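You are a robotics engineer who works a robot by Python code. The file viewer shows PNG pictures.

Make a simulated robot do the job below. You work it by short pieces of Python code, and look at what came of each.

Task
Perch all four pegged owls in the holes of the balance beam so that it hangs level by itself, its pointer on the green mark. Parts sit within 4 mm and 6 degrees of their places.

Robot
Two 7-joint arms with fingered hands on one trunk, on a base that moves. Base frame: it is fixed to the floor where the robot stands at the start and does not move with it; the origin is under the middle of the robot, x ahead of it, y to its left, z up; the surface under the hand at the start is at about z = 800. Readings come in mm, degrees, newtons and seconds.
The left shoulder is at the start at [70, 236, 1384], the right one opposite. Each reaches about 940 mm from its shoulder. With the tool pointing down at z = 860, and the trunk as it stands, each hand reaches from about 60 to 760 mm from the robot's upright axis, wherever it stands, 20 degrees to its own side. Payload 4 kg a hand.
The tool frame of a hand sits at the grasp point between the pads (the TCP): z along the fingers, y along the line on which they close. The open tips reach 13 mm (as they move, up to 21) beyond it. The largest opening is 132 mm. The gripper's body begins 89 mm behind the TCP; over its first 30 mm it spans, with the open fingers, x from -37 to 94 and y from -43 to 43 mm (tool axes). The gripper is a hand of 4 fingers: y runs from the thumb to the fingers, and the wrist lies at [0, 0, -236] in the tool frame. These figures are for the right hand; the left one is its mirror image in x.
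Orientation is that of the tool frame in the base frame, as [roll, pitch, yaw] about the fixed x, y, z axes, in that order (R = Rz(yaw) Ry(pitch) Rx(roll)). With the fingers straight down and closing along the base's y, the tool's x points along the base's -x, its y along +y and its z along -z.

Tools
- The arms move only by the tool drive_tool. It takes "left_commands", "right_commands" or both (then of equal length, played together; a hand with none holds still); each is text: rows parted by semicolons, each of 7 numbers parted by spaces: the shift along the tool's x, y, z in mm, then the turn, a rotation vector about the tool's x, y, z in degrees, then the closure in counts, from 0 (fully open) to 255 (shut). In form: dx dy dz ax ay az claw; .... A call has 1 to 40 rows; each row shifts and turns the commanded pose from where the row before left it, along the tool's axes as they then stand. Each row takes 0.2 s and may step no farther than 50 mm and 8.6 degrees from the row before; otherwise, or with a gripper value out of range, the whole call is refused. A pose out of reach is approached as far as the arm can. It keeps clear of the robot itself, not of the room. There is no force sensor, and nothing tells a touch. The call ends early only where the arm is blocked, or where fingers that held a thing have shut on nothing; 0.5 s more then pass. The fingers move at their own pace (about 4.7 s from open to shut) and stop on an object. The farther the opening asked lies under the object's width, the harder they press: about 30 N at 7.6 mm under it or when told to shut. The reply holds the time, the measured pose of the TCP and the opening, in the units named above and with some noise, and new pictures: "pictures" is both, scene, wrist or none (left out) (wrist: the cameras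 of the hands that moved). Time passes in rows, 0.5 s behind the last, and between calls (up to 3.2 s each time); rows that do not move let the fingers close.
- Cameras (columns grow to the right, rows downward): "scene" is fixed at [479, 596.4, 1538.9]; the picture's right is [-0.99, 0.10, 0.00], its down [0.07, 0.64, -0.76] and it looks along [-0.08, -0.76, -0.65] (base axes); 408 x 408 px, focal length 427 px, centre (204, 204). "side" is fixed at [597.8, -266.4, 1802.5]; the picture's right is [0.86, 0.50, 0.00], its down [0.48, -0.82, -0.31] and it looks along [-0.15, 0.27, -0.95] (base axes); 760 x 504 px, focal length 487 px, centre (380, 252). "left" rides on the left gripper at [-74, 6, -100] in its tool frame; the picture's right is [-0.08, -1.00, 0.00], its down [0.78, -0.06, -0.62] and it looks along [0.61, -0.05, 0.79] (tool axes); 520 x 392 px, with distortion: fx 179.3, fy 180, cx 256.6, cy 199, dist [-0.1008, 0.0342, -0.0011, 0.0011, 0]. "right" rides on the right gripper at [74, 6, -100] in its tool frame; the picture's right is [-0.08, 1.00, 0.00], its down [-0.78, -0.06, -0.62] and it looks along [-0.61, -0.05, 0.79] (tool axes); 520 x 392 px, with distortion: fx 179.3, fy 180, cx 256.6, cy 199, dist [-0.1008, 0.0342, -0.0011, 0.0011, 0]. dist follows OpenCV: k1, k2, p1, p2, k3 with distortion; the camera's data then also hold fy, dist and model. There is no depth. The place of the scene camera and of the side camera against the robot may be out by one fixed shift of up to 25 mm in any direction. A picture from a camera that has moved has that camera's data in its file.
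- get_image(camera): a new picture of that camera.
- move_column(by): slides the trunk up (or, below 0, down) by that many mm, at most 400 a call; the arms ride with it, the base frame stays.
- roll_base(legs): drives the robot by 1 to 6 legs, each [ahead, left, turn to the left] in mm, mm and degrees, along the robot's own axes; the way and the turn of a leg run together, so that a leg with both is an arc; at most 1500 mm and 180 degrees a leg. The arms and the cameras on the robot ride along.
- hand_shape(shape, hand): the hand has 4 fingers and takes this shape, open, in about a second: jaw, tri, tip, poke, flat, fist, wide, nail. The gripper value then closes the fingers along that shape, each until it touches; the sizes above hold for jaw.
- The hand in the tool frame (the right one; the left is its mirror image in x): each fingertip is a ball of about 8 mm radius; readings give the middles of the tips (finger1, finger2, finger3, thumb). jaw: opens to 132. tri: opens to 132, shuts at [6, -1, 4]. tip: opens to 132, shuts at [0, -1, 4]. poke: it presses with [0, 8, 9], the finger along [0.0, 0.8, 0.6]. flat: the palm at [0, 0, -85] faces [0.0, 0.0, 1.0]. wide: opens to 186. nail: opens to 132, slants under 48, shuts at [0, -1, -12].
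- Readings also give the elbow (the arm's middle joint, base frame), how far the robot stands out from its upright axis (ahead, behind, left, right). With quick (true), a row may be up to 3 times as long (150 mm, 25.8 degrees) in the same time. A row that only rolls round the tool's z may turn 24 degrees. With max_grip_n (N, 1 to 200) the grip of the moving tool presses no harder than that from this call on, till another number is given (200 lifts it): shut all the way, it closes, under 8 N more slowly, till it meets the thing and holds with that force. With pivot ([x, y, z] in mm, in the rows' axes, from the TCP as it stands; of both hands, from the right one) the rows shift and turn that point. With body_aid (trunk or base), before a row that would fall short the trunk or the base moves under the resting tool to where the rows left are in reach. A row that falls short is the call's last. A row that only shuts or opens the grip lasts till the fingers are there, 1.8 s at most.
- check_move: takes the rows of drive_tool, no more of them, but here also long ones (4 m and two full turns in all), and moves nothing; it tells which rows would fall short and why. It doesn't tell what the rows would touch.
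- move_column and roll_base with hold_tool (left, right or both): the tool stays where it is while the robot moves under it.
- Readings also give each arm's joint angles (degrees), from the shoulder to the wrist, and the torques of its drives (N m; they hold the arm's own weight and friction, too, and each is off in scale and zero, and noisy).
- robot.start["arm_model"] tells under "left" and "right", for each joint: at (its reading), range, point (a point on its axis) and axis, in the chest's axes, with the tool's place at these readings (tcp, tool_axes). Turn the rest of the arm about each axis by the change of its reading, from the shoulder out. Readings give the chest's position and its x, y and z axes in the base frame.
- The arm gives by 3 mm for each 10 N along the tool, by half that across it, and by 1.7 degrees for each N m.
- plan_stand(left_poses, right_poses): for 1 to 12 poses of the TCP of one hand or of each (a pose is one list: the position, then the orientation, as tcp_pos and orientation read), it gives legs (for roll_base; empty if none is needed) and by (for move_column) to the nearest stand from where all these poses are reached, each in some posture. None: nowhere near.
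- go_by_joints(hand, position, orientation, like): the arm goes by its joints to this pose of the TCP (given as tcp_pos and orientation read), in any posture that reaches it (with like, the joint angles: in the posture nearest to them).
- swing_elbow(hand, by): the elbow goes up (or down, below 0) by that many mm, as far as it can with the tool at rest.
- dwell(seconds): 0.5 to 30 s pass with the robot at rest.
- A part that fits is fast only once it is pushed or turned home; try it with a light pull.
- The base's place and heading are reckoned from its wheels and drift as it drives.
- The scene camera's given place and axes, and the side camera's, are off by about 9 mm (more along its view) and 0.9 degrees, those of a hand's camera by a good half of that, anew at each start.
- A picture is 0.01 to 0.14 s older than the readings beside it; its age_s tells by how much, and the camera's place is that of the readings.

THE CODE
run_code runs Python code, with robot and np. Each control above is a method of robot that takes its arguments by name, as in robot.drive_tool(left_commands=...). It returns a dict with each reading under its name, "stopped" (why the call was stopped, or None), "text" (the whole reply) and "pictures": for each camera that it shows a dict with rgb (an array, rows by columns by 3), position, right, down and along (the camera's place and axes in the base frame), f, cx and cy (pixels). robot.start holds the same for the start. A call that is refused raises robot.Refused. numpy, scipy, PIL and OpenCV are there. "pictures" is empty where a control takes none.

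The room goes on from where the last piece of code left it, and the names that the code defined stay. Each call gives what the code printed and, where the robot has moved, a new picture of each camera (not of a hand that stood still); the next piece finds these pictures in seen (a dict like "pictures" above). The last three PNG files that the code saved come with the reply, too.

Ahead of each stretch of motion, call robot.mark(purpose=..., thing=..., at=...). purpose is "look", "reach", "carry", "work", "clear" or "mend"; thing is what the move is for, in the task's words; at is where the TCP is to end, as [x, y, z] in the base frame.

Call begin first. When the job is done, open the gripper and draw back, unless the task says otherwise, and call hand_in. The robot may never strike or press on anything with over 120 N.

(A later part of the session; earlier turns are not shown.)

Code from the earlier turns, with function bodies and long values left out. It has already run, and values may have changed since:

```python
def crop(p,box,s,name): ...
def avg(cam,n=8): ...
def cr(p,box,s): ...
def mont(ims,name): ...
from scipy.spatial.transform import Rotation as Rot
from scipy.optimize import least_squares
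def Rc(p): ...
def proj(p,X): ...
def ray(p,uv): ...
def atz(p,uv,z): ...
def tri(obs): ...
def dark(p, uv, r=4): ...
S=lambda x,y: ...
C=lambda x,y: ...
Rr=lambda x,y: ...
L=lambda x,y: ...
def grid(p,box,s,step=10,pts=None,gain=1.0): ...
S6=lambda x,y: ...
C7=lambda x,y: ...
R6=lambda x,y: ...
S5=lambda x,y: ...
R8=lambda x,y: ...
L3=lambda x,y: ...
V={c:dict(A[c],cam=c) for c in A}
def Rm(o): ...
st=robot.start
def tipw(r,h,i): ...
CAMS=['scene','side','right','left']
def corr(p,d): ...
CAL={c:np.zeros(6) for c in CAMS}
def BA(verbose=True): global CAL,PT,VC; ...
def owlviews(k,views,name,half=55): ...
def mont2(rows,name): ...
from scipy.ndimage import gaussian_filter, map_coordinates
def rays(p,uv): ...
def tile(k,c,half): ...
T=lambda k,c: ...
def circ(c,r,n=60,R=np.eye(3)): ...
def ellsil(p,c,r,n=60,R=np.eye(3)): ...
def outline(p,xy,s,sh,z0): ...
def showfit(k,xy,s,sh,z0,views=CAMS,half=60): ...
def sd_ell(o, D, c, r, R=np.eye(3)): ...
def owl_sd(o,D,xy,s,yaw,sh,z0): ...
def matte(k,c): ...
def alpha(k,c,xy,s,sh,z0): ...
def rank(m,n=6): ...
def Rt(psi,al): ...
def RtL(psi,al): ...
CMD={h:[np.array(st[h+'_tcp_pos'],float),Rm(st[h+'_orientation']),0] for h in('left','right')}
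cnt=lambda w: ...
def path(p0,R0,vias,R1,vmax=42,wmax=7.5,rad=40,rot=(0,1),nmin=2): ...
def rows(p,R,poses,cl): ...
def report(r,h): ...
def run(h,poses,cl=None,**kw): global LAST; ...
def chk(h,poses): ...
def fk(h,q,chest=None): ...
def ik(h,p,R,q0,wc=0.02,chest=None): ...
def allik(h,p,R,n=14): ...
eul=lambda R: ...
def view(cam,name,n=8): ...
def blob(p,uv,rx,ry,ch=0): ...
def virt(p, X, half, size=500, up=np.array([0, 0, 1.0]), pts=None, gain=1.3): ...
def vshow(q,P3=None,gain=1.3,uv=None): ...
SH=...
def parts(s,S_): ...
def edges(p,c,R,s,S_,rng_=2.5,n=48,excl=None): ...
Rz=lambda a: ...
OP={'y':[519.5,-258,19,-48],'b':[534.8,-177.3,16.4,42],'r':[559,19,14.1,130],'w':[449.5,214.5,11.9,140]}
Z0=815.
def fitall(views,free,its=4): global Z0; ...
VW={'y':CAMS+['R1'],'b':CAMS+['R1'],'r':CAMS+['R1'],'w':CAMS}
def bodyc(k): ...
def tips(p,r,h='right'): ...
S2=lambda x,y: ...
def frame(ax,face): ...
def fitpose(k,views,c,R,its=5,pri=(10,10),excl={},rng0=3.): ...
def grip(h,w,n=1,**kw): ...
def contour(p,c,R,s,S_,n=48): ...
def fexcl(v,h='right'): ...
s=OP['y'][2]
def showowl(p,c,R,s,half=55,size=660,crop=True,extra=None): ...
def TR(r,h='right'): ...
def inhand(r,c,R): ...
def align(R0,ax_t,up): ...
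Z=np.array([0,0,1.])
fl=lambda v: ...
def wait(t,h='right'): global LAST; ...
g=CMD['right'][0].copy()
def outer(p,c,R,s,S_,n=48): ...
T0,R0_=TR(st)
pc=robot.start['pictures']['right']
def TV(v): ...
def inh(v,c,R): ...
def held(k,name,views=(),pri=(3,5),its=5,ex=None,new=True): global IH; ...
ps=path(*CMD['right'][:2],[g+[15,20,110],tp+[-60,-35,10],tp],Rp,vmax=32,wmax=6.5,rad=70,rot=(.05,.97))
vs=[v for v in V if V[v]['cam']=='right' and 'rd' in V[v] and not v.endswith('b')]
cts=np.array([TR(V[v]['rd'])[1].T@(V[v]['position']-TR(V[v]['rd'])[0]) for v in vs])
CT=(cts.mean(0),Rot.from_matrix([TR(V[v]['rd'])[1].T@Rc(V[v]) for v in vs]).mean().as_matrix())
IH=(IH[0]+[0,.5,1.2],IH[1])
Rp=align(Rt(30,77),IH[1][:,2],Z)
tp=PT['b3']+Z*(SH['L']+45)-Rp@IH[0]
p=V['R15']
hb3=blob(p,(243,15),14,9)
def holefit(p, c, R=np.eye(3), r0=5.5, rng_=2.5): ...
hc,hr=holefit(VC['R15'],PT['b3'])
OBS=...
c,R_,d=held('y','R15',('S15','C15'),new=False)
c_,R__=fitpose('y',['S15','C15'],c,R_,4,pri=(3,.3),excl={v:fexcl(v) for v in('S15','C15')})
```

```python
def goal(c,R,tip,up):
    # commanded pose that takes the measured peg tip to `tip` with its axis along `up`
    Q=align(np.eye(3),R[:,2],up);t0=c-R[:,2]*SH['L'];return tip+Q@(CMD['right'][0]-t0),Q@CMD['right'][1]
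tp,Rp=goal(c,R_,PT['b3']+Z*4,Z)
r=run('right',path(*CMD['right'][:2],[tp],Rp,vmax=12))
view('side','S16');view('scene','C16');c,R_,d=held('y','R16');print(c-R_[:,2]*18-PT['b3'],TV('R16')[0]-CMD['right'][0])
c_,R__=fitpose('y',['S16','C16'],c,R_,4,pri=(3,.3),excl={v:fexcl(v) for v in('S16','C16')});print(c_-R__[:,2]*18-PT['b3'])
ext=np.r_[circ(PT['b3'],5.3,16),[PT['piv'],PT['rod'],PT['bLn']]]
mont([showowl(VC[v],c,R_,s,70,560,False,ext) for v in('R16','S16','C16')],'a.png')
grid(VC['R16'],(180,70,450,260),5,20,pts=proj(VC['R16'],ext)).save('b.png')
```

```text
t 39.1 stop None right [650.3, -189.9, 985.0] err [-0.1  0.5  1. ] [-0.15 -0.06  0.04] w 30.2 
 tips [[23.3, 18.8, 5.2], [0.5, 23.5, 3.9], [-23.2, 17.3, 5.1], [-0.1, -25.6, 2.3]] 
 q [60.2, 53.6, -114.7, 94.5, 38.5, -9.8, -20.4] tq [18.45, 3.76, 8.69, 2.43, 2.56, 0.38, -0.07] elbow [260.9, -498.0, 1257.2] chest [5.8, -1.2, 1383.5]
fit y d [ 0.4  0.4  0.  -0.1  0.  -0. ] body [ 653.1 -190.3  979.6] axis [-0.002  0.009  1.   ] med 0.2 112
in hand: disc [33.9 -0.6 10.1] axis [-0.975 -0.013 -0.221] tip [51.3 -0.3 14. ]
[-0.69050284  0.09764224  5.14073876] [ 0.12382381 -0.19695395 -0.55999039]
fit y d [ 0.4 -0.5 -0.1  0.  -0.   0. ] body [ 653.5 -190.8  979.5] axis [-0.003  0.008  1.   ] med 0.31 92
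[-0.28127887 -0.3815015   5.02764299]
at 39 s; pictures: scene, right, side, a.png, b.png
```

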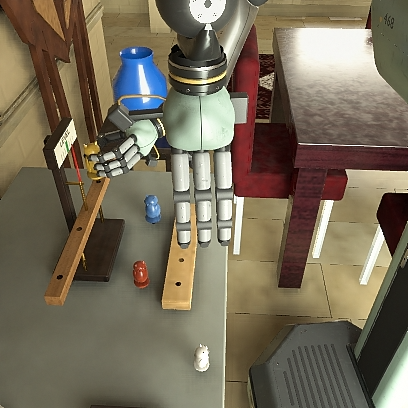

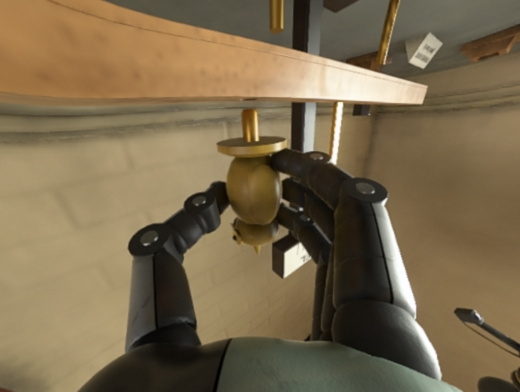

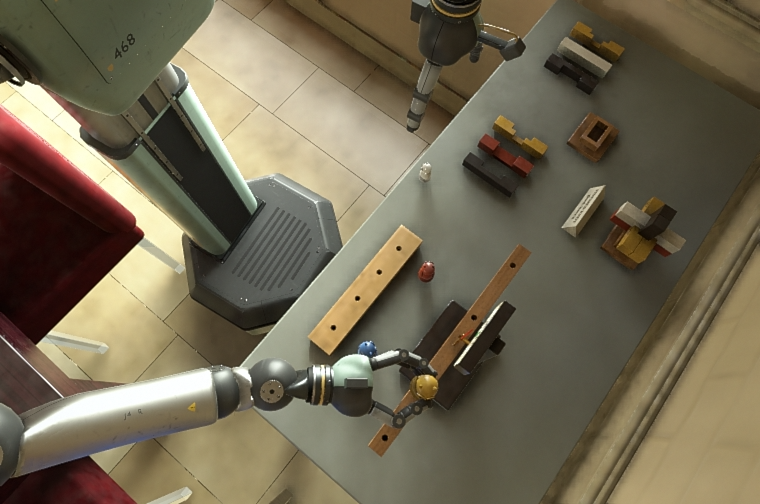

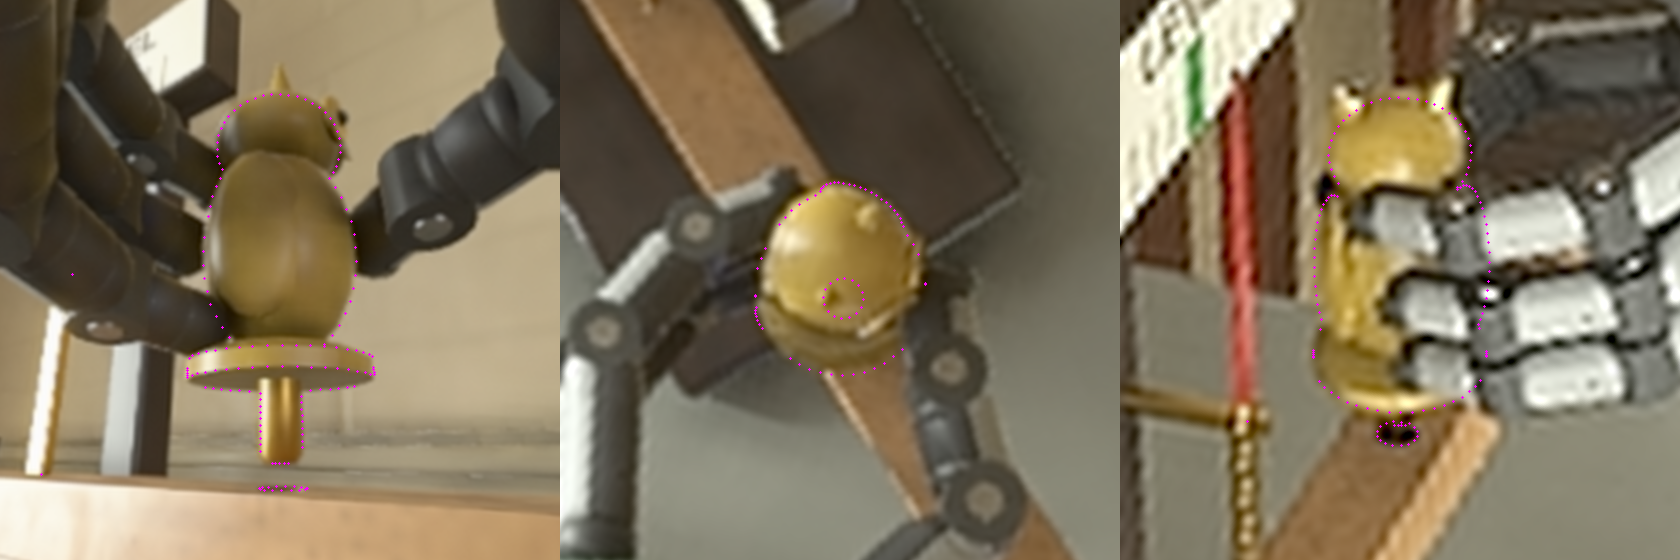

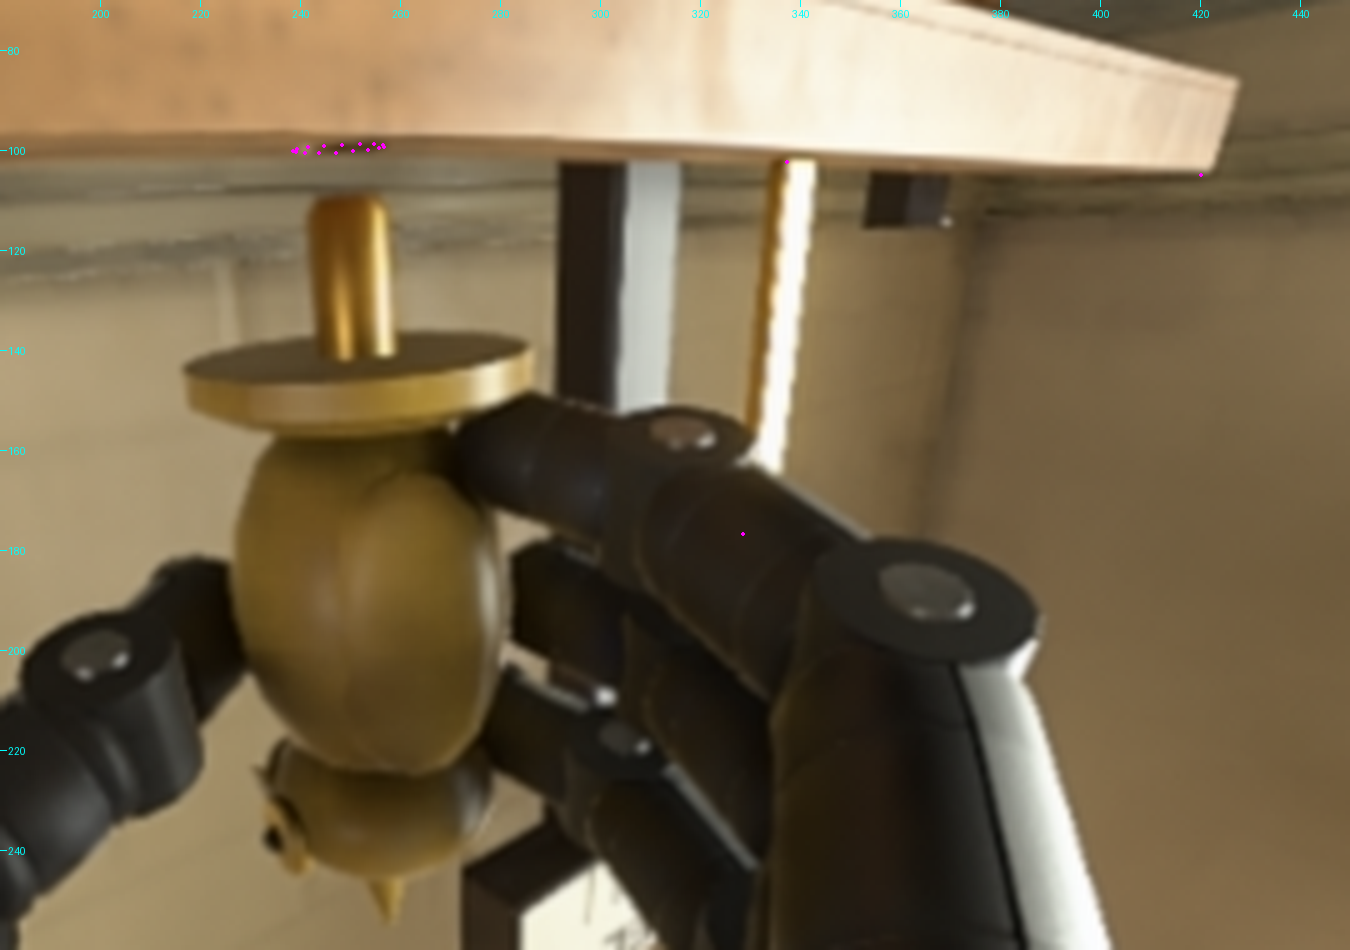

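```python
u=(PT['b1']-PT['b4']);u[2]=0;u/=np.linalg.norm(u);nx=np.cross(u,Z)
mid=np.mean([PT[n] for n in['bLn','bLf','bRn','bRf']],0);PIV=np.r_[(mid[:2]+PT['piv'][:2])/2,PT['piv'][2]]
RB=lambda th:Rot.from_rotvec(nx*np.radians(th)).as_matrix()   # th>0: right end down
HB=lambda n,th:PIV+RB(th)@(PT[n]-PIV)
def tilt(vs,holes):
    ths=np.arange(-16,16,.1);sc=np.zeros(len(ths))
    for v in vs:
        g_=gaussian_filter(VC[v]['rgb'][...,0],.7)
        for n in holes:
            for i,t in enumerate(ths):
                uv=proj(VC[v],np.r_[[HB(n,t)],circ(HB(n,t),10,8,RB(t))]);w=map_coordinates(g_,[uv[:,1]-.5,uv[:,0]-.5],order=1);sc[i]+=np.min(w[1:])-w[0]
    t0=ths[sc.argmax()];ob=[(v,n,np.array(dark(VC[v],proj(VC[v],HB(n,t0))[0],5 if V[v]['cam']=='side' else 4))) for v in vs for n in holes]
    so=least_squares(lambda x:np.concatenate([proj(VC[v],HB(n,x[0]))[0]-uv for v,n,uv in ob]),[t0]);print('tilt',round(t0,2),so.x.round(2),so.fun.round(2));return so.x[0]
tilt(['S16','C16'],['b1','b2'])
tp=CMD['right'][0]+[.5,0,-21.5]
r=run('right',path(*CMD['right'][:2],[CMD['right'][0]+[.5,0,-2],tp],CMD['right'][1],vmax=4.5,rad=1))
view('side','S17');view('scene','C17');c,R_,d=held('y','R17');th=tilt(['S17','C17'],['b1','b2']);print(c-HB('b3',th))
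mont([showowl(VC[v],c,R_,s,70,560,False) for v in('R17','S17','C17')],'a.png')
```

```text
tilt -0.0 [0.] [-0.    0.06 -0.01  0.08  0.04  0.07  0.07  0.1 ]
t 40.8 stop None right [652.2, -189.7, 961.3] err [ 1.3  0.7 -1.2] [-0.12 -0.03  0.14] w 30.2 
 tips [[23.3, 18.8, 5.2], [0.5, 23.5, 3.9], [-23.2, 17.3, 5.1], [-0.1, -25.6, 2.3]] 
 q [57.5, 51.3, -114.2, 90.2, 40.1, -8.3, -19.9] tq [18.79, 3.38, 8.57, 2.53, 2.59, 0.48, -0.04] elbow [262.5, -491.3, 1245.8] chest [5.8, -1.2, 1383.5]
fit y d [ 1.9  0.9  1.3  1.2 -1.7 -0. ] body [ 656.1 -189.6  958.9] axis [-0.033 -0.012  0.999] med 0.23 98
in hand: disc [31.9 -0.7 12.9] axis [-0.966 -0.016 -0.257] tip [49.1 -0.4 17.5]
tilt -0.1 [0.07] [ 0.07  0.04  0.01  0.02  0.02  0.01 -0.03  0.12]
[3.15602563 1.5516949  2.63009336]
at 41 s; pictures: scene, right, side, a.png
```

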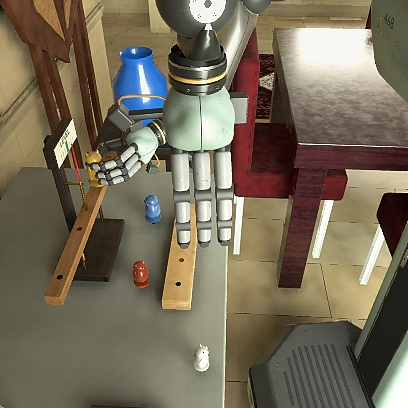

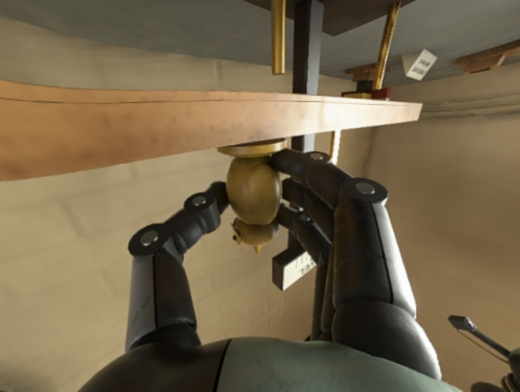

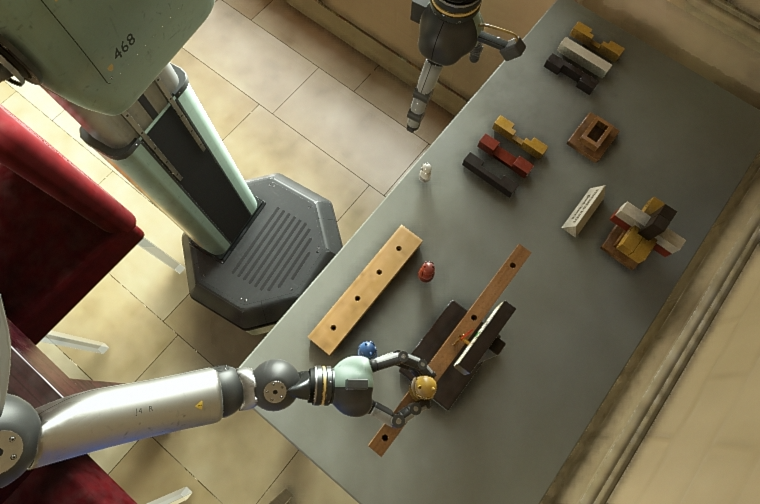

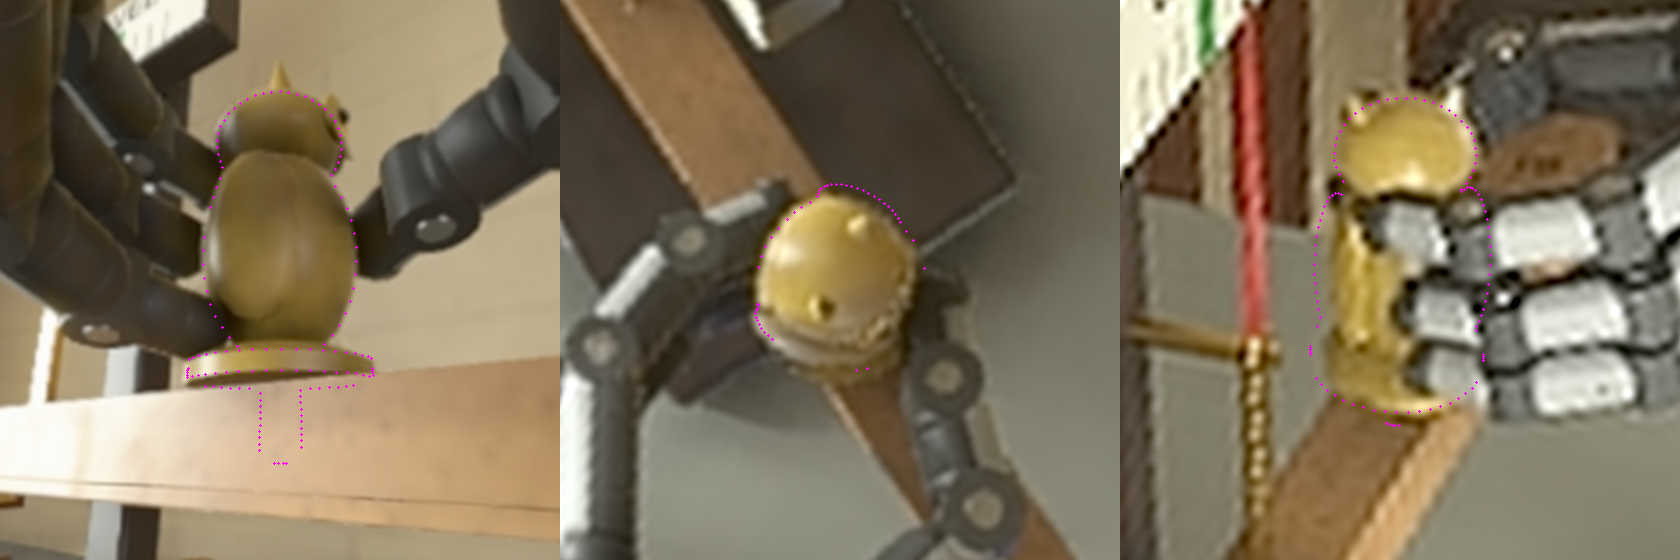

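```python
print('stop top',tri([(VC['R16'],(277,30)),(VC['R17'],(279,73))]))
p0,Rp=CMD['right'][:2];back=p0-Rp[:,2]*75+Z*15
robot.mark(purpose='clear',thing='yellow owl',at=fl(back))
r=grip('right',78)
view('side','S18');view('scene','C18');view('right','R18');th=tilt(['S18','C18'],['b1','b2'])
Ryb=RB(th)@Rz(-60)
c,R_=fitpose('y',['R18','S18','C18'],HB('b3',th),Ryb,4,pri=(1,1),excl={v:fexcl(v) for v in('R18','S18','C18')});print(c-HB('b3',th))
mont([showowl(VC[v],HB('b3',th),Ryb,s,70,560,False) for v in('R18','S18','C18')],'a.png')
```

```text
stop top (array([ 656.49168356, -167.89923774,  887.98915247]), [0.2, 0.2])
t 42.6 stop None right [651.5, -191.4, 962.2] err [ 0.6 -1.  -0.3] [-0.27  0.11  0.14] w 77.9 
 tips [[23.3, 47.1, 5.6], [-0.2, 46.6, 6.1], [-22.7, 46.7, 5.4], [0.0, -49.4, 4.0]] 
 q [57.5, 51.4, -114.2, 90.3, 40.0, -8.4, -20.0] tq [17.72, 3.63, 7.86, 2.04, 2.01, 0.28, 0.02] elbow [262.5, -491.3, 1245.8] chest [5.5, -1.1, 1383.5]
tilt 8.9 [9.13] [ 0.21  0.12 -0.02  0.12  0.17 -0.14  0.04  0.05]
fit y d [ 0.6 -1.7  0.4  1.2 -0.5  0. ] body [ 655.6 -185.4  941.9] axis [-0.032 -0.177  0.984] med 0.3 262
[ 0.92900298 -1.08013809  0.5066855 ]
at 43 s; pictures: scene, right, side, a.png
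```

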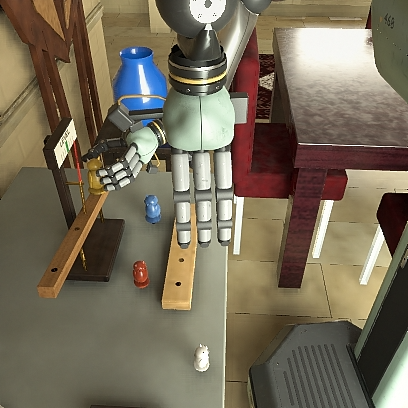

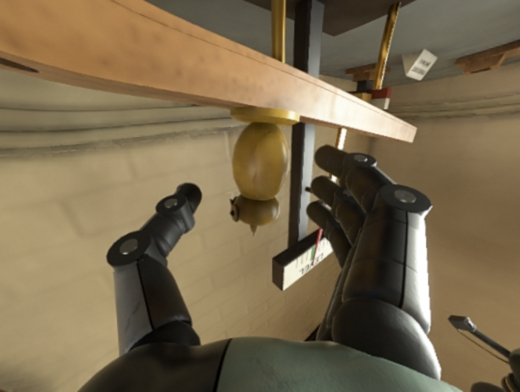

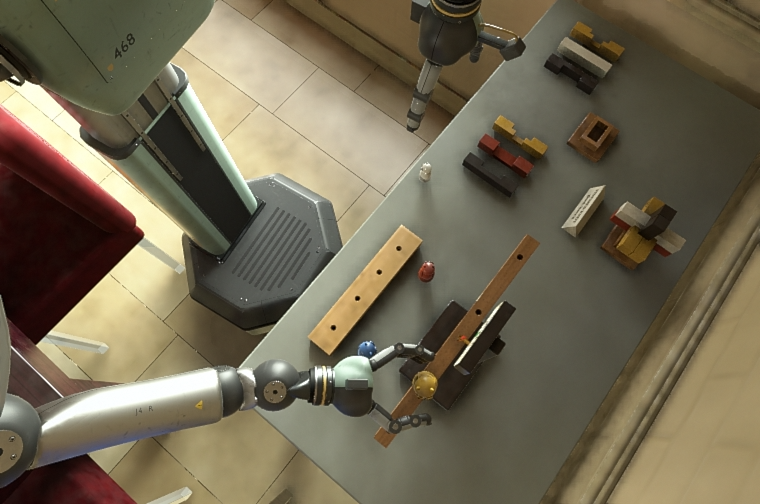

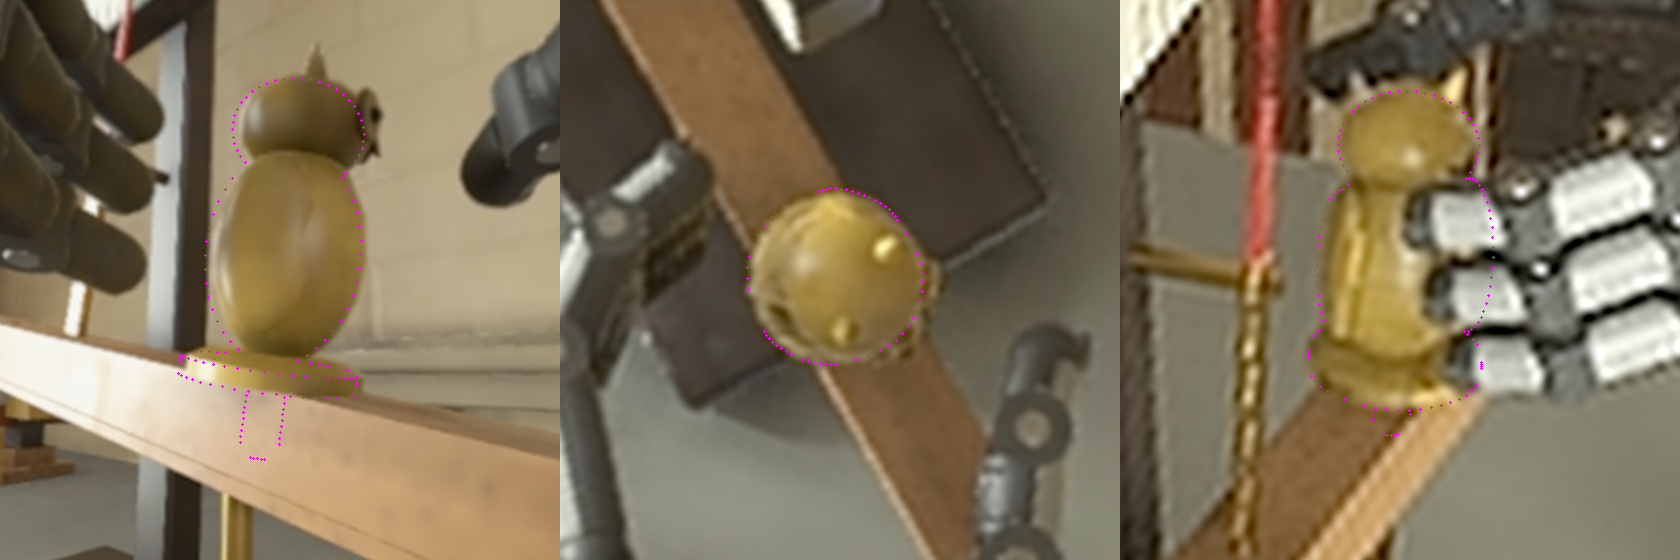

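```python
TH=th;PLACED={'y':'b3'}
def handpts(w,shape='jaw'):
    B=[];y=w/2+8
    def chain(P_,r):
        for a,b in zip(P_[:-1],P_[1:]):
            for t in np.linspace(0,1,4): B.append((np.array(a)*(1-t)+np.array(b)*t,r))
    kn=62+.16*w
    for x in(23,0,-23):
        if shape=='tip' and x: chain([[x,103,-13],[x,80,-50],[x,35,-85]],10)
        else: B.append((np.array([x,y,5]),8));chain([[x,y+13-.08*w,-6],[x,kn,-35],[x,35,-85]],10.5)
    B.append((np.array([0,-y-2,4]),9));chain([[0,-y-15+.08*w,-7],[0,-kn,-35],[0,-35,-85]],11.5)
    for z in(-105,-130):
        for x in(-18,18):
            for y_ in(-22,22): B.append((np.array([x,y_,z]),24))
    B+=[(np.array([76,6,-104]),24),(np.array([50,6,-110]),16),(np.array([-42,0,-115]),18),(np.array([0,0,-175]),42),(np.array([0,0,-236]),48)]
    return np.array([b[0] for b in B],float),np.array([b[1] for b in B])
def dbox(X,c,R,h): 
    q=abs((X-c)@R)-h;return np.linalg.norm(np.maximum(q,0),axis=1)+np.minimum(q.max(1),0)
def dcap(X,a,b,r):
    t=np.clip((X-a)@(b-a)/((b-a)@(b-a)),0,1);return np.linalg.norm(X-a-t[:,None]*(b-a),axis=1)-r
def clear(poses,w,shape='jaw',skip='',th=None,load=None):
    th=TH if th is None else th;H,r_=handpts(w,shape);F0=np.c_[nx,u,Z];Q=RB(th);out={}
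    if load:
        s_=OP[load][2];a=IH[1][:,2];H=np.r_[H,[IH[0]-a*13,IH[0]+a*s_,IH[0]+a*2*s_,IH[0]+a*3.5*s_]];r_=np.r_[r_,5,s_*1.2,s_,s_]
    for p_,R_ in poses:
        X=p_+H@R_.T;D={'table':X[:,2]-800,'rack':dbox(X,(PT['kLf']+PT['kRn'])/2-Z*13,F0,[29,151,13]),
         'beam':dbox(X,PIV+Q@(mid-Z*12-PIV),Q@F0,[14,226,12]),'rod':dcap(X,PIV-Q@Z*70,PIV+Q@Z*92,3.5),
         'sign':dbox(X,(PT['sFL']+PT['sBR'])/2-Z*21,F0,[10,57,21]),'base':dbox(X,np.r_[PIV[:2]+5*nx[:2],810],F0,[62,90,10]),
         'stops':np.minimum(*[dcap(X,PT[n],PT[n]+Z*68,3.5) for n in('stopL','stopR')]),
         'lefthand':np.minimum(dbox(X,np.array([449,182,1300.]),np.eye(3),[42,88,140]),dcap(X,np.array([480,188,1285.]),np.array([525,188,1278.]),24))}
        for k in 'wrby':
            if k in skip: continue
            s_=OP[k][2];c,a=(HB(PLACED[k],th),Q@Z) if k in PLACED else (np.r_[OP[k][:2],Z0],Z)
            D[k]=dcap(X,c+a*4,c+a*3.4*s_,1.12*s_)
        for n,d in D.items(): out[n]=min(out.get(n,1e9),(d-r_).min())
    print({n:int(round(d)) for n,d in sorted(out.items(),key=lambda a:a[1]) if d<70})
fitall({k:VW[k] for k in 'brw'},['rd'],3) if False else None
def bodyc(k): return np.r_[OP[k][:2],Z0+SH['td']+SH['zb']*OP[k][2]]
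GT=np.array([0,-.5,4.]);Rg=Rt(21,40);g=bodyc('r')+Z*1.5-Rg@GT;print(g)
ps=path(p0,Rp,[p0-Rp[:,2]*80+Z*25,[520,-90,1005],g-115*Rg[:,2]],Rg,vmax=32,wmax=6,rad=50,rot=(.12,.85))
clear(ps,78);chk('right',ps+[(g,Rg),(g+Z*130,Rg),(HB('b2',TH)+Z*70,RB(TH)@Rt(-23,40)),(HB('b2',TH)+Z*28,RB(TH)@Rt(-23,40))])
clear([ps[-1]],132,'tip');clear(path(*ps[-1],[g],Rg),45,'tip','r')
for psi in(-15,-23,-30):
    Rb=RB(TH)@Rt(psi,40);e=HB('b2',TH)+RB(TH)@Z*25.6-Rb@GT
    print(psi);clear([(e+RB(TH)@Z*h,Rb) for h in(0,20,40,60)],24,'tip','r');clear([(e-Rb[:,2]*h,Rb) for h in(0,20,40,60)],46,'tip','r');allik('right',e,Rb,4)
```

```text
[557.4594597   18.65221334 846.79693689]
{'y': 16, 'beam': 30, 'b': 40, 'rod': 55, 'stops': 57}
every row is in reach
right fingertips at the last pose, as now bent (base frame): [[684.0, 24.0, 953.0], [700.0, 15.0, 966.0], [715.0, 5.0, 981.0], [662.0, -72.0, 953.0]]
{}
{'rack': 17, 'table': 32, 'base': 47}
-15
{'rod': 10, 'beam': 14, 'sign': 35, 'stops': 64, 'y': 67}
{'rod': 7, 'beam': 14, 'sign': 35, 'lefthand': 62, 'y': 63, 'stops': 68}
   [ 45.  16. -59.  84. -40. -72.  24.] 39 [ 325. -302. 1157.]
-23
{'beam': 14, 'rod': 16, 'sign': 34, 'lefthand': 54, 'stops': 64}
{'rod': 12, 'beam': 14, 'sign': 34, 'lefthand': 37, 'stops': 68}
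   [ 44.  11. -55.  80. -38. -78.  26.] 34 [ 324. -277. 1149.]
-30
{'beam': 14, 'rod': 21, 'sign': 33, 'lefthand': 43, 'stops': 64}
{'beam': 14, 'rod': 17, 'lefthand': 18, 'sign': 33, 'stops': 68}
   [ 44.   8. -53.  77. -36. -84.  26.] 31 [ 324. -256. 1146.]
at 43 s; pictures: scene, side
```

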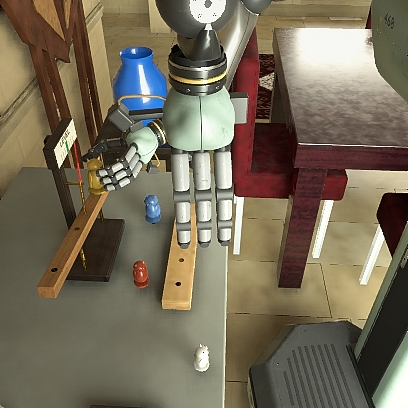

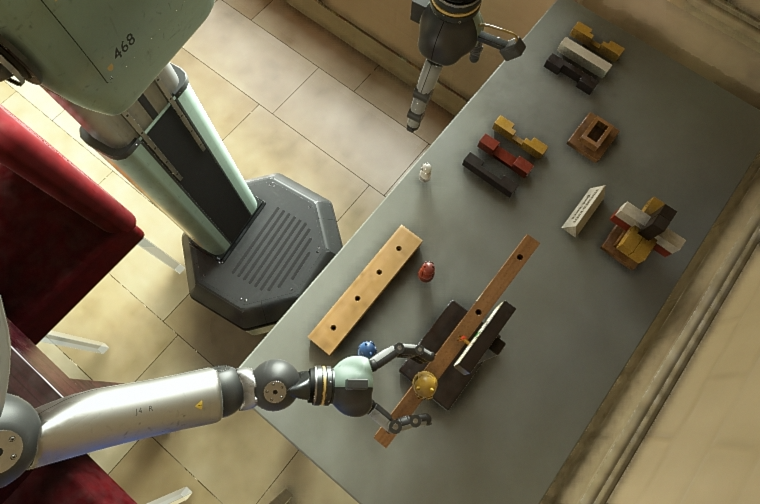

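```python
robot.mark(purpose='reach',thing='red owl',at=fl(g))
r=run('right',ps)
r=robot.hand_shape(shape='tip',hand='right');LAST=r;CMD['right'][2]=0;report(r,'right')
view('right','R19');view('side','S19');view('scene','C19');print(TV('R19')[0]-CMD['right'][0]);TH=tilt(['S19','C19'],['b1','b2'])
k='r';s=OP[k][2];c0,R0=np.r_[OP[k][:2],Z0],Rz(OP[k][3])
mont([showowl(VC['R19'],c0,R0,s,60,700,False,tips(VC['R19'],r))],'a.png')
```

```text
t 46.1 stop None right [489.5, -7.0, 936.1] err [1.1 0.8 1.2] [-0.14 -0.05 -0.33] w 77.5 
 tips [[23.3, 47.1, 5.6], [-0.2, 46.6, 6.1], [-22.9, 46.8, 5.5], [0.0, -49.4, 4.0]] 
 q [64.1, 30.4, -101.7, 116.3, -38.9, -62.8, 34.3] tq [18.8, -0.72, 8.03, 3.65, 1.04, -0.35, -0.03] elbow [350.6, -384.7, 1243.1] chest [4.7, 0.8, 1384.1]
t 47.0 stop None right [489.6, -7.2, 936.1] err [1.2 0.6 1.2] [-0.14 -0.05 -0.23] w 132.1 
 tips [[23.1, 101.5, -10.7], [0.0, 73.9, 6.2], [-23.4, 100.4, -9.2], [-0.5, -72.7, 4.8]] 
 q [64.1, 30.4, -101.7, 116.3, -38.9, -62.8, 34.3] tq [18.49, -1.2, 8.27, 3.84, 1.01, -0.31, -0.01] elbow [348.0, -386.0, 1240.3] chest [4.7, 0.8, 1384.1]
[ 1.23327568  0.07300999 -0.14784387]
tilt 8.9 [9.11] [ 0.19  0.1   0.04  0.13  0.16 -0.12  0.08  0.03]
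at 47 s; pictures: scene, right, side, a.png
```

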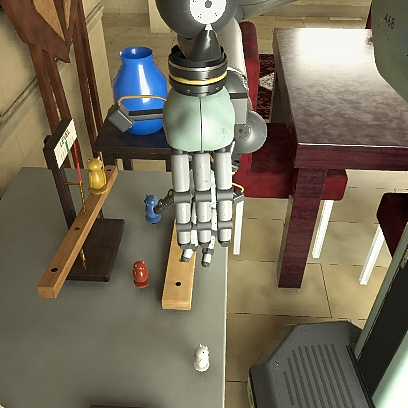

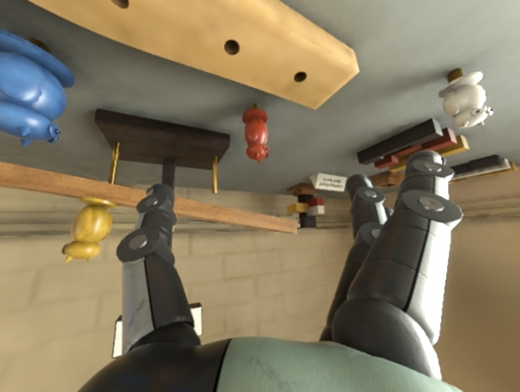

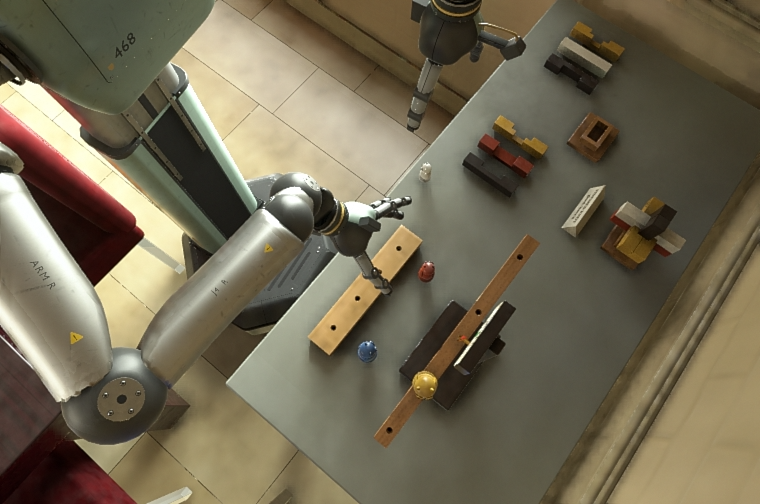

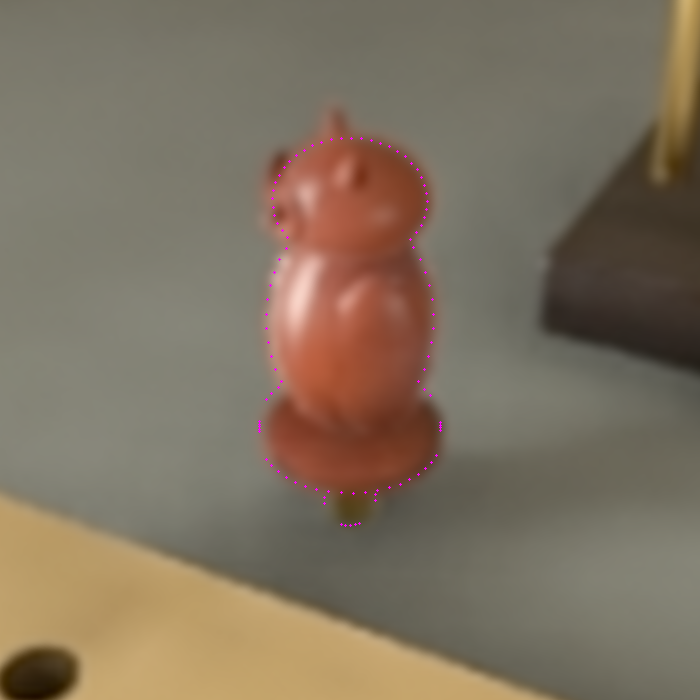

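```python
for n in('r1','r2'):
    hc,hr=holefit(VC['R19'],PT[n]);print(n,hc-PT[n],hr);OBS.append((n,'R19',tuple(proj(VC['R19'],hc)[0]),.3))
BA(False);print(CAL['right'].round(2),[(n,PT[n].round(1)) for n in('b1','b2','b3','b4','piv','r1')])
mid=np.mean([PT[n] for n in['bLn','bLf','bRn','bRf']],0);PIV=np.r_[(mid[:2]+PT['piv'][:2])/2,PT['piv'][2]]
SHY=dict(SH)
fitall({'b':['scene','side','R1','S19'],'r':CAMS+['R1','R19'],'w':CAMS+['R19']},['rd','td','zb','zh','rhx','hh'],4)
mont([showowl(VC['R19'],np.r_[OP[k][:2],Z0],Rz(OP[k][3]),OP[k][2],55,660) for k in 'brw'],'b.png')
GT=np.array([0,0,4.8]);g=bodyc('r')+Z*1.5-Rg@GT;print(g)
robot.mark(purpose='reach',thing='red owl',at=fl(g))
r=run('right',path(*CMD['right'][:2],[g-[.8,0,0]],Rg,nmin=14),cnt(44))
view('right','R20');view('side','S20');view('scene','C20')
k='r';s=OP[k][2];c0,R0=np.r_[OP[k][:2],Z0],Rz(OP[k][3]);IH=inh('R20',c0,R0)
c,R_,d=held(k,'R20',new=False,pri=(1.5,1));hb=SH['td']+SH['zb']*s;print('body in tool',(IH[0]+IH[1][:,2]*hb).round(1),TV('R20')[0]-CMD['right'][0])
def tips(v,r=None):
    r=V[v]['rd'] if r is None else r;T_,R_=TV(v);return np.concatenate([ellsil(VC[v],T_+R_@np.array(t),[8,8,8],30) for t in r['right_fingertips']])
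mont([showowl(VC['R20'],c,R_,s,50,900,False,tips('R20'))],'a.png')
```

```text
r1 [ 0.31164896 -0.61819297  0.        ] 5.538365123133891
r2 [ 0.34366014 -0.33840172  0.        ] 5.661565826731188
[ 0.24 -0.64  0.7  -0.14  0.24 -0.3 ] [('b1', array([694.1,  86.3, 925.6])), ('b2', array([676. , -36.6, 925.4])), ('b3', array([ 653.8, -190.8,  925.3])), ('b4', array([ 639.2, -290.1,  925.4])), ('piv', array([667.9, -95.5, 994.8])), ('r1', array([485. ,  38.5, 825.8]))]
{'y': array([ 520.84, -257.74,   19.24,  -44.47]), 'b': array([ 537.74, -177.06,   16.47,   53.49]), 'r': array([560.27,  19.18,  13.77, 107.48]), 'w': array([451.52, 213.74,  11.55, 132.15])} {'rd': 1.16, 'td': 2.24, 'hb': 1.41, 'zb': 1.55, 'rhx': 0.92, 'rhy': 0.9, 'hh': 0.69, 'zh': 3.26, 'wx': -0.15, 'wy': 0.85, 'wz': 1.43, 'wa': 0.6, 'wb': 0.28, 'wc': 1.08, 'L': 17.9, 'rp': 4.73, 'ch': 1.3} 818.1811183165369
3 {'y': 1.0, 'b': 0.628, 'r': 0.367, 'w': 0.217} [('bryw', -2.0), ('rywb', -9.2), ('rybw', 9.5), ('ywrb', 15.8), ('wybr', -16.4), ('rbyw', -16.7)]
2.7 {'y': 1.0, 'b': 0.658, 'r': 0.406, 'w': 0.252} [('bryw', -1.7), ('rybw', 7.8), ('rywb', -9.8), ('ywrb', 11.8), ('rbyw', -15.2), ('wybr', -17.4)]
[557.39184534  18.07819891 846.92246026]
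t 50.2 stop None right [556.6, 18.9, 846.0] err [ 0.   0.8 -0.9] [-0.14 -0.05 -0.23] w 45.1 
 tips [[23.2, 103.4, -13.1], [0.4, 30.1, 5.1], [-22.6, 102.7, -10.8], [0.1, -31.9, 4.5]] 
 q [63.9, 20.6, -111.8, 92.5, -18.0, -50.3, 22.0] tq [20.14, -2.44, 8.28, 3.2, 1.21, -0.27, -0.02] elbow [366.8, -331.8, 1224.2] chest [5.0, 1.2, 1383.7]
in hand: disc [16.  -0.  23.1] axis [-0.641 -0.001 -0.768] tip [27.5  0.  36.8]
fit r d [-0.5 -0.3 -0.5 -0.3 -0.2  0. ] body [559.7  18.9 841.3] axis [-0.003  0.005  1.   ] med 0.2 125
in hand: disc [16.7 -0.2 23. ] axis [-0.64   0.005 -0.768] tip [28.2 -0.3 36.8]
body in tool [ 1.7 -0.1  4.9] [ 1.32371857  0.26746386 -0.79418223]
at 50 s; pictures: scene, right, side, b.png, a.png
```

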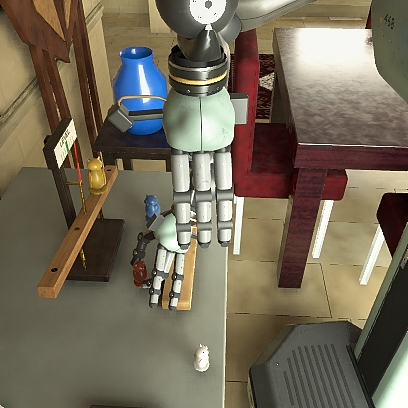

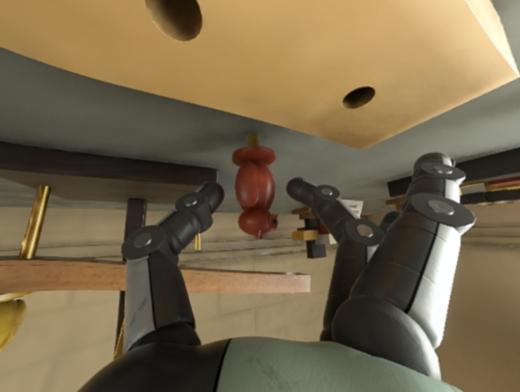

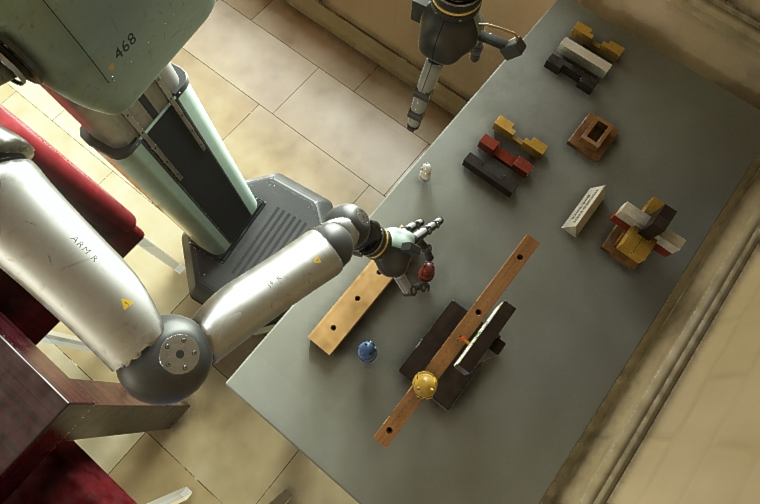

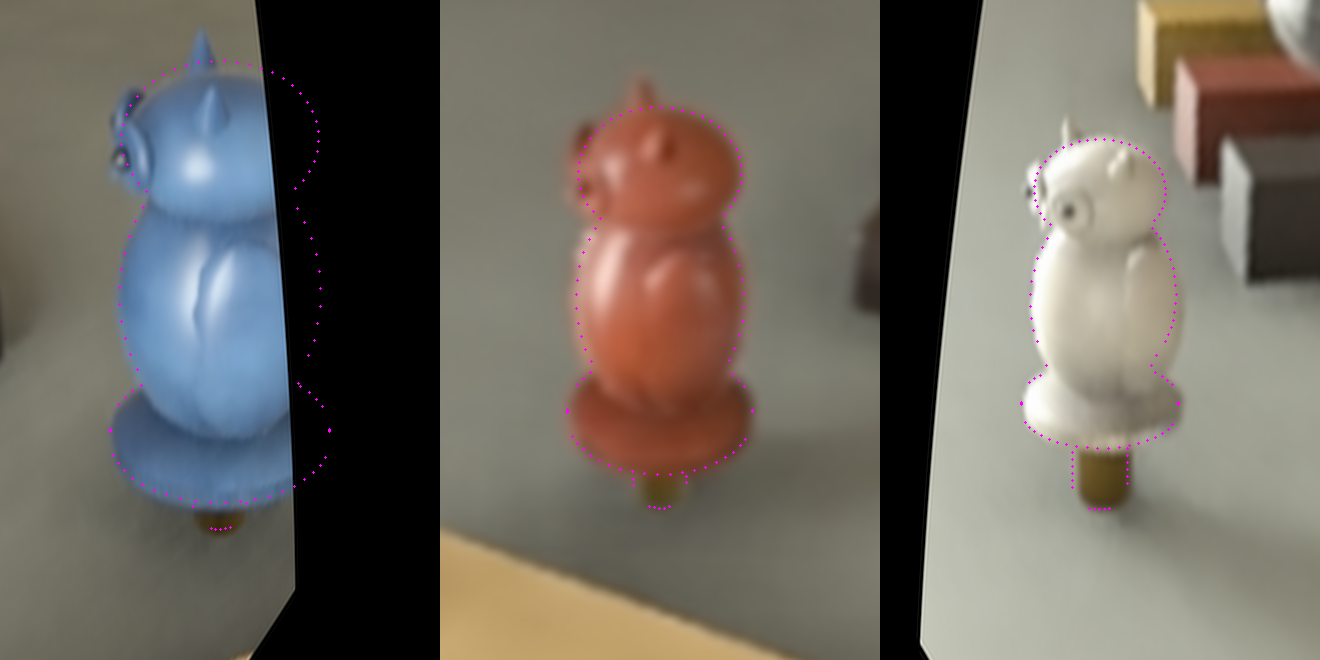

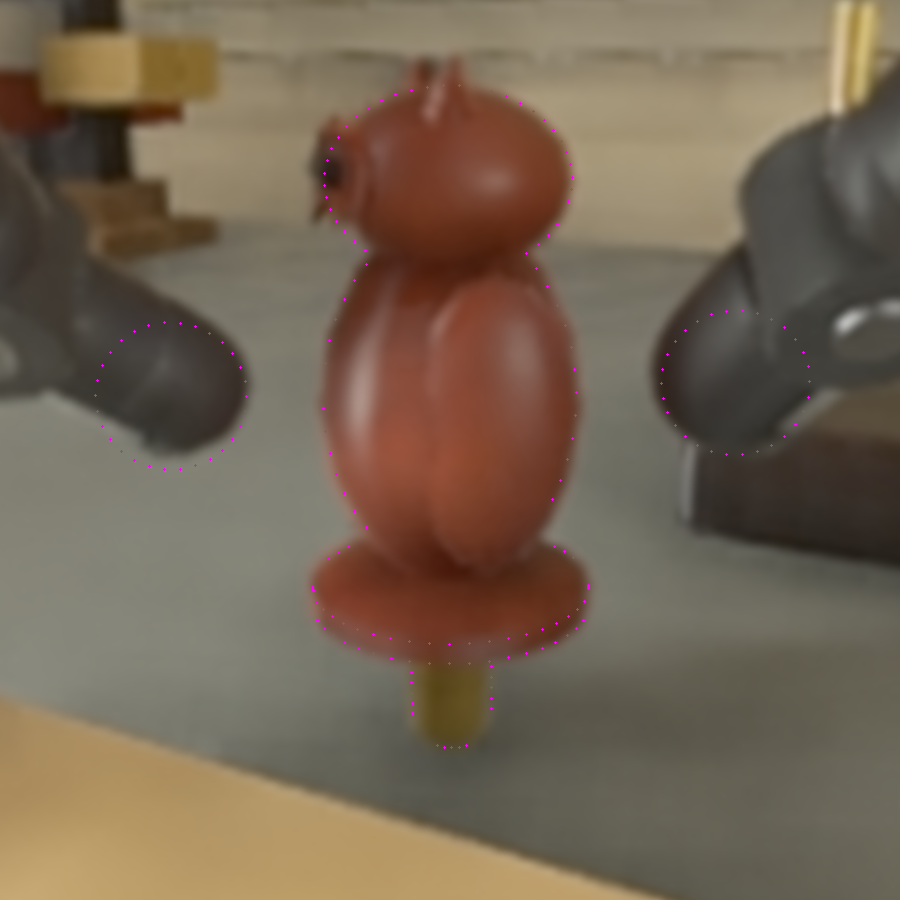

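```python
def fitshape(k,views,near,free=('rd','td','hb','zb','rhx','rhy','hh','zh','wx','wy'),its=5):
    # upright owl on the table: place, size and shape from several views
    free=list(free);c=np.r_[OP[k][:2],Z0];s=OP[k][2];R=Rz(OP[k][3]);dn=np.zeros(3);S0=dict(SH)
    for it in range(its):
        ED={v:edges(VC[v],c+(dn if v==near else 0),R,s,SH,1.5 if v!=near else 2.2,excl=fexcl(v) if 'rd' in V[v] else None) for v in views}
        x0=np.r_[c,s,dn,[SH[f] for f in free]]
        def res(x):
            S_=dict(SH);S_.update(zip(free,x[7:]));r=[]
            for v,(E,N,w) in ED.items():
                uv=proj(VC[v],contour(VC[v],x[:3]+(x[4:7] if v==near else 0),R,x[3],S_).reshape(-1,3)).reshape(E.shape);r.append((((uv-E)*N).sum(-1)*w)[w>0]*(1 if v==near else .6))
            return np.r_[np.concatenate(r),x[4:7]/1.0,(x[7:]-[S0[f] for f in free])*np.array([1.5 if f=='td' else 6 for f in free])]
        so=least_squares(res,x0,loss='cauchy',f_scale=.5,max_nfev=20);x=so.x;c,s,dn=x[:3],x[3],x[4:7];SH.update(zip(free,x[7:]))
    OP[k][2]=s;print(k,c.round(1),round(s,2),dn.round(1),{f:round(float(SH[f]),2) for f in free});return c+dn,R
SH.update(SHY);SH['rp']=4.55;OP['r'][2]=14.1;Z0=817.7
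c,R_=fitshape('r',['scene','side','R1','R19','R20'],'R20');s=OP['r'][2];IH=inh('R20',c,R_);hb=SH['td']+SH['zb']*s
ims=[showowl(VC['R20'],c,R_,s,50,700,False)]
r=grip('right',0,max_grip_n=22)
c,R_,d=held('r','R21');print('body in tool',(IH[0]+IH[1][:,2]*hb).round(1),d)
mont(ims+[showowl(VC['R21'],c,R_,s,50,700,False,tips('R21'))],'a.png')
```

```text
r [560.7  19.2 817.8] 14.12 [-0.2 -0.1 -0.7] {'rd': 1.13, 'td': 2.68, 'hb': 1.41, 'zb': 1.5, 'rhx': 0.89, 'rhy': 0.87, 'hh': 0.64, 'zh': 3.19, 'wx': -0.11, 'wy': 0.79}
in hand: disc [16.5 -0.3 24. ] axis [-0.641 -0.001 -0.768] tip [28.  -0.2 37.7]
t 51.9 stop None right [556.8, 18.4, 847.5] err [0.2 0.3 0.6] [-0.14 -0.05 -0.33] w 24.3 
 tips [[23.4, 95.2, -5.3], [0.1, 18.5, 5.5], [-22.7, 91.2, -2.7], [0.5, -19.9, 2.5]] 
 q [63.8, 20.7, -111.9, 92.5, -17.8, -50.3, 21.9] tq [20.54, -2.11, 8.02, 2.83, 1.08, -0.29, 0.01] elbow [366.8, -331.8, 1224.2] chest [4.9, 1.1, 1383.7]
fit r d [-0.4  0.5  0.7 -0.7 -0.7  0. ] body [559.9  19.6 841.3] axis [-0.01   0.012  1.   ] med 0.11 118
in hand: disc [16.1  0.  23.3] axis [-0.636  0.014 -0.772] tip [27.4 -0.2 37.2]
body in tool [0.9 0.4 5. ] 0.8072883861369983
at 52 s; pictures: scene, right, side, a.png
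```

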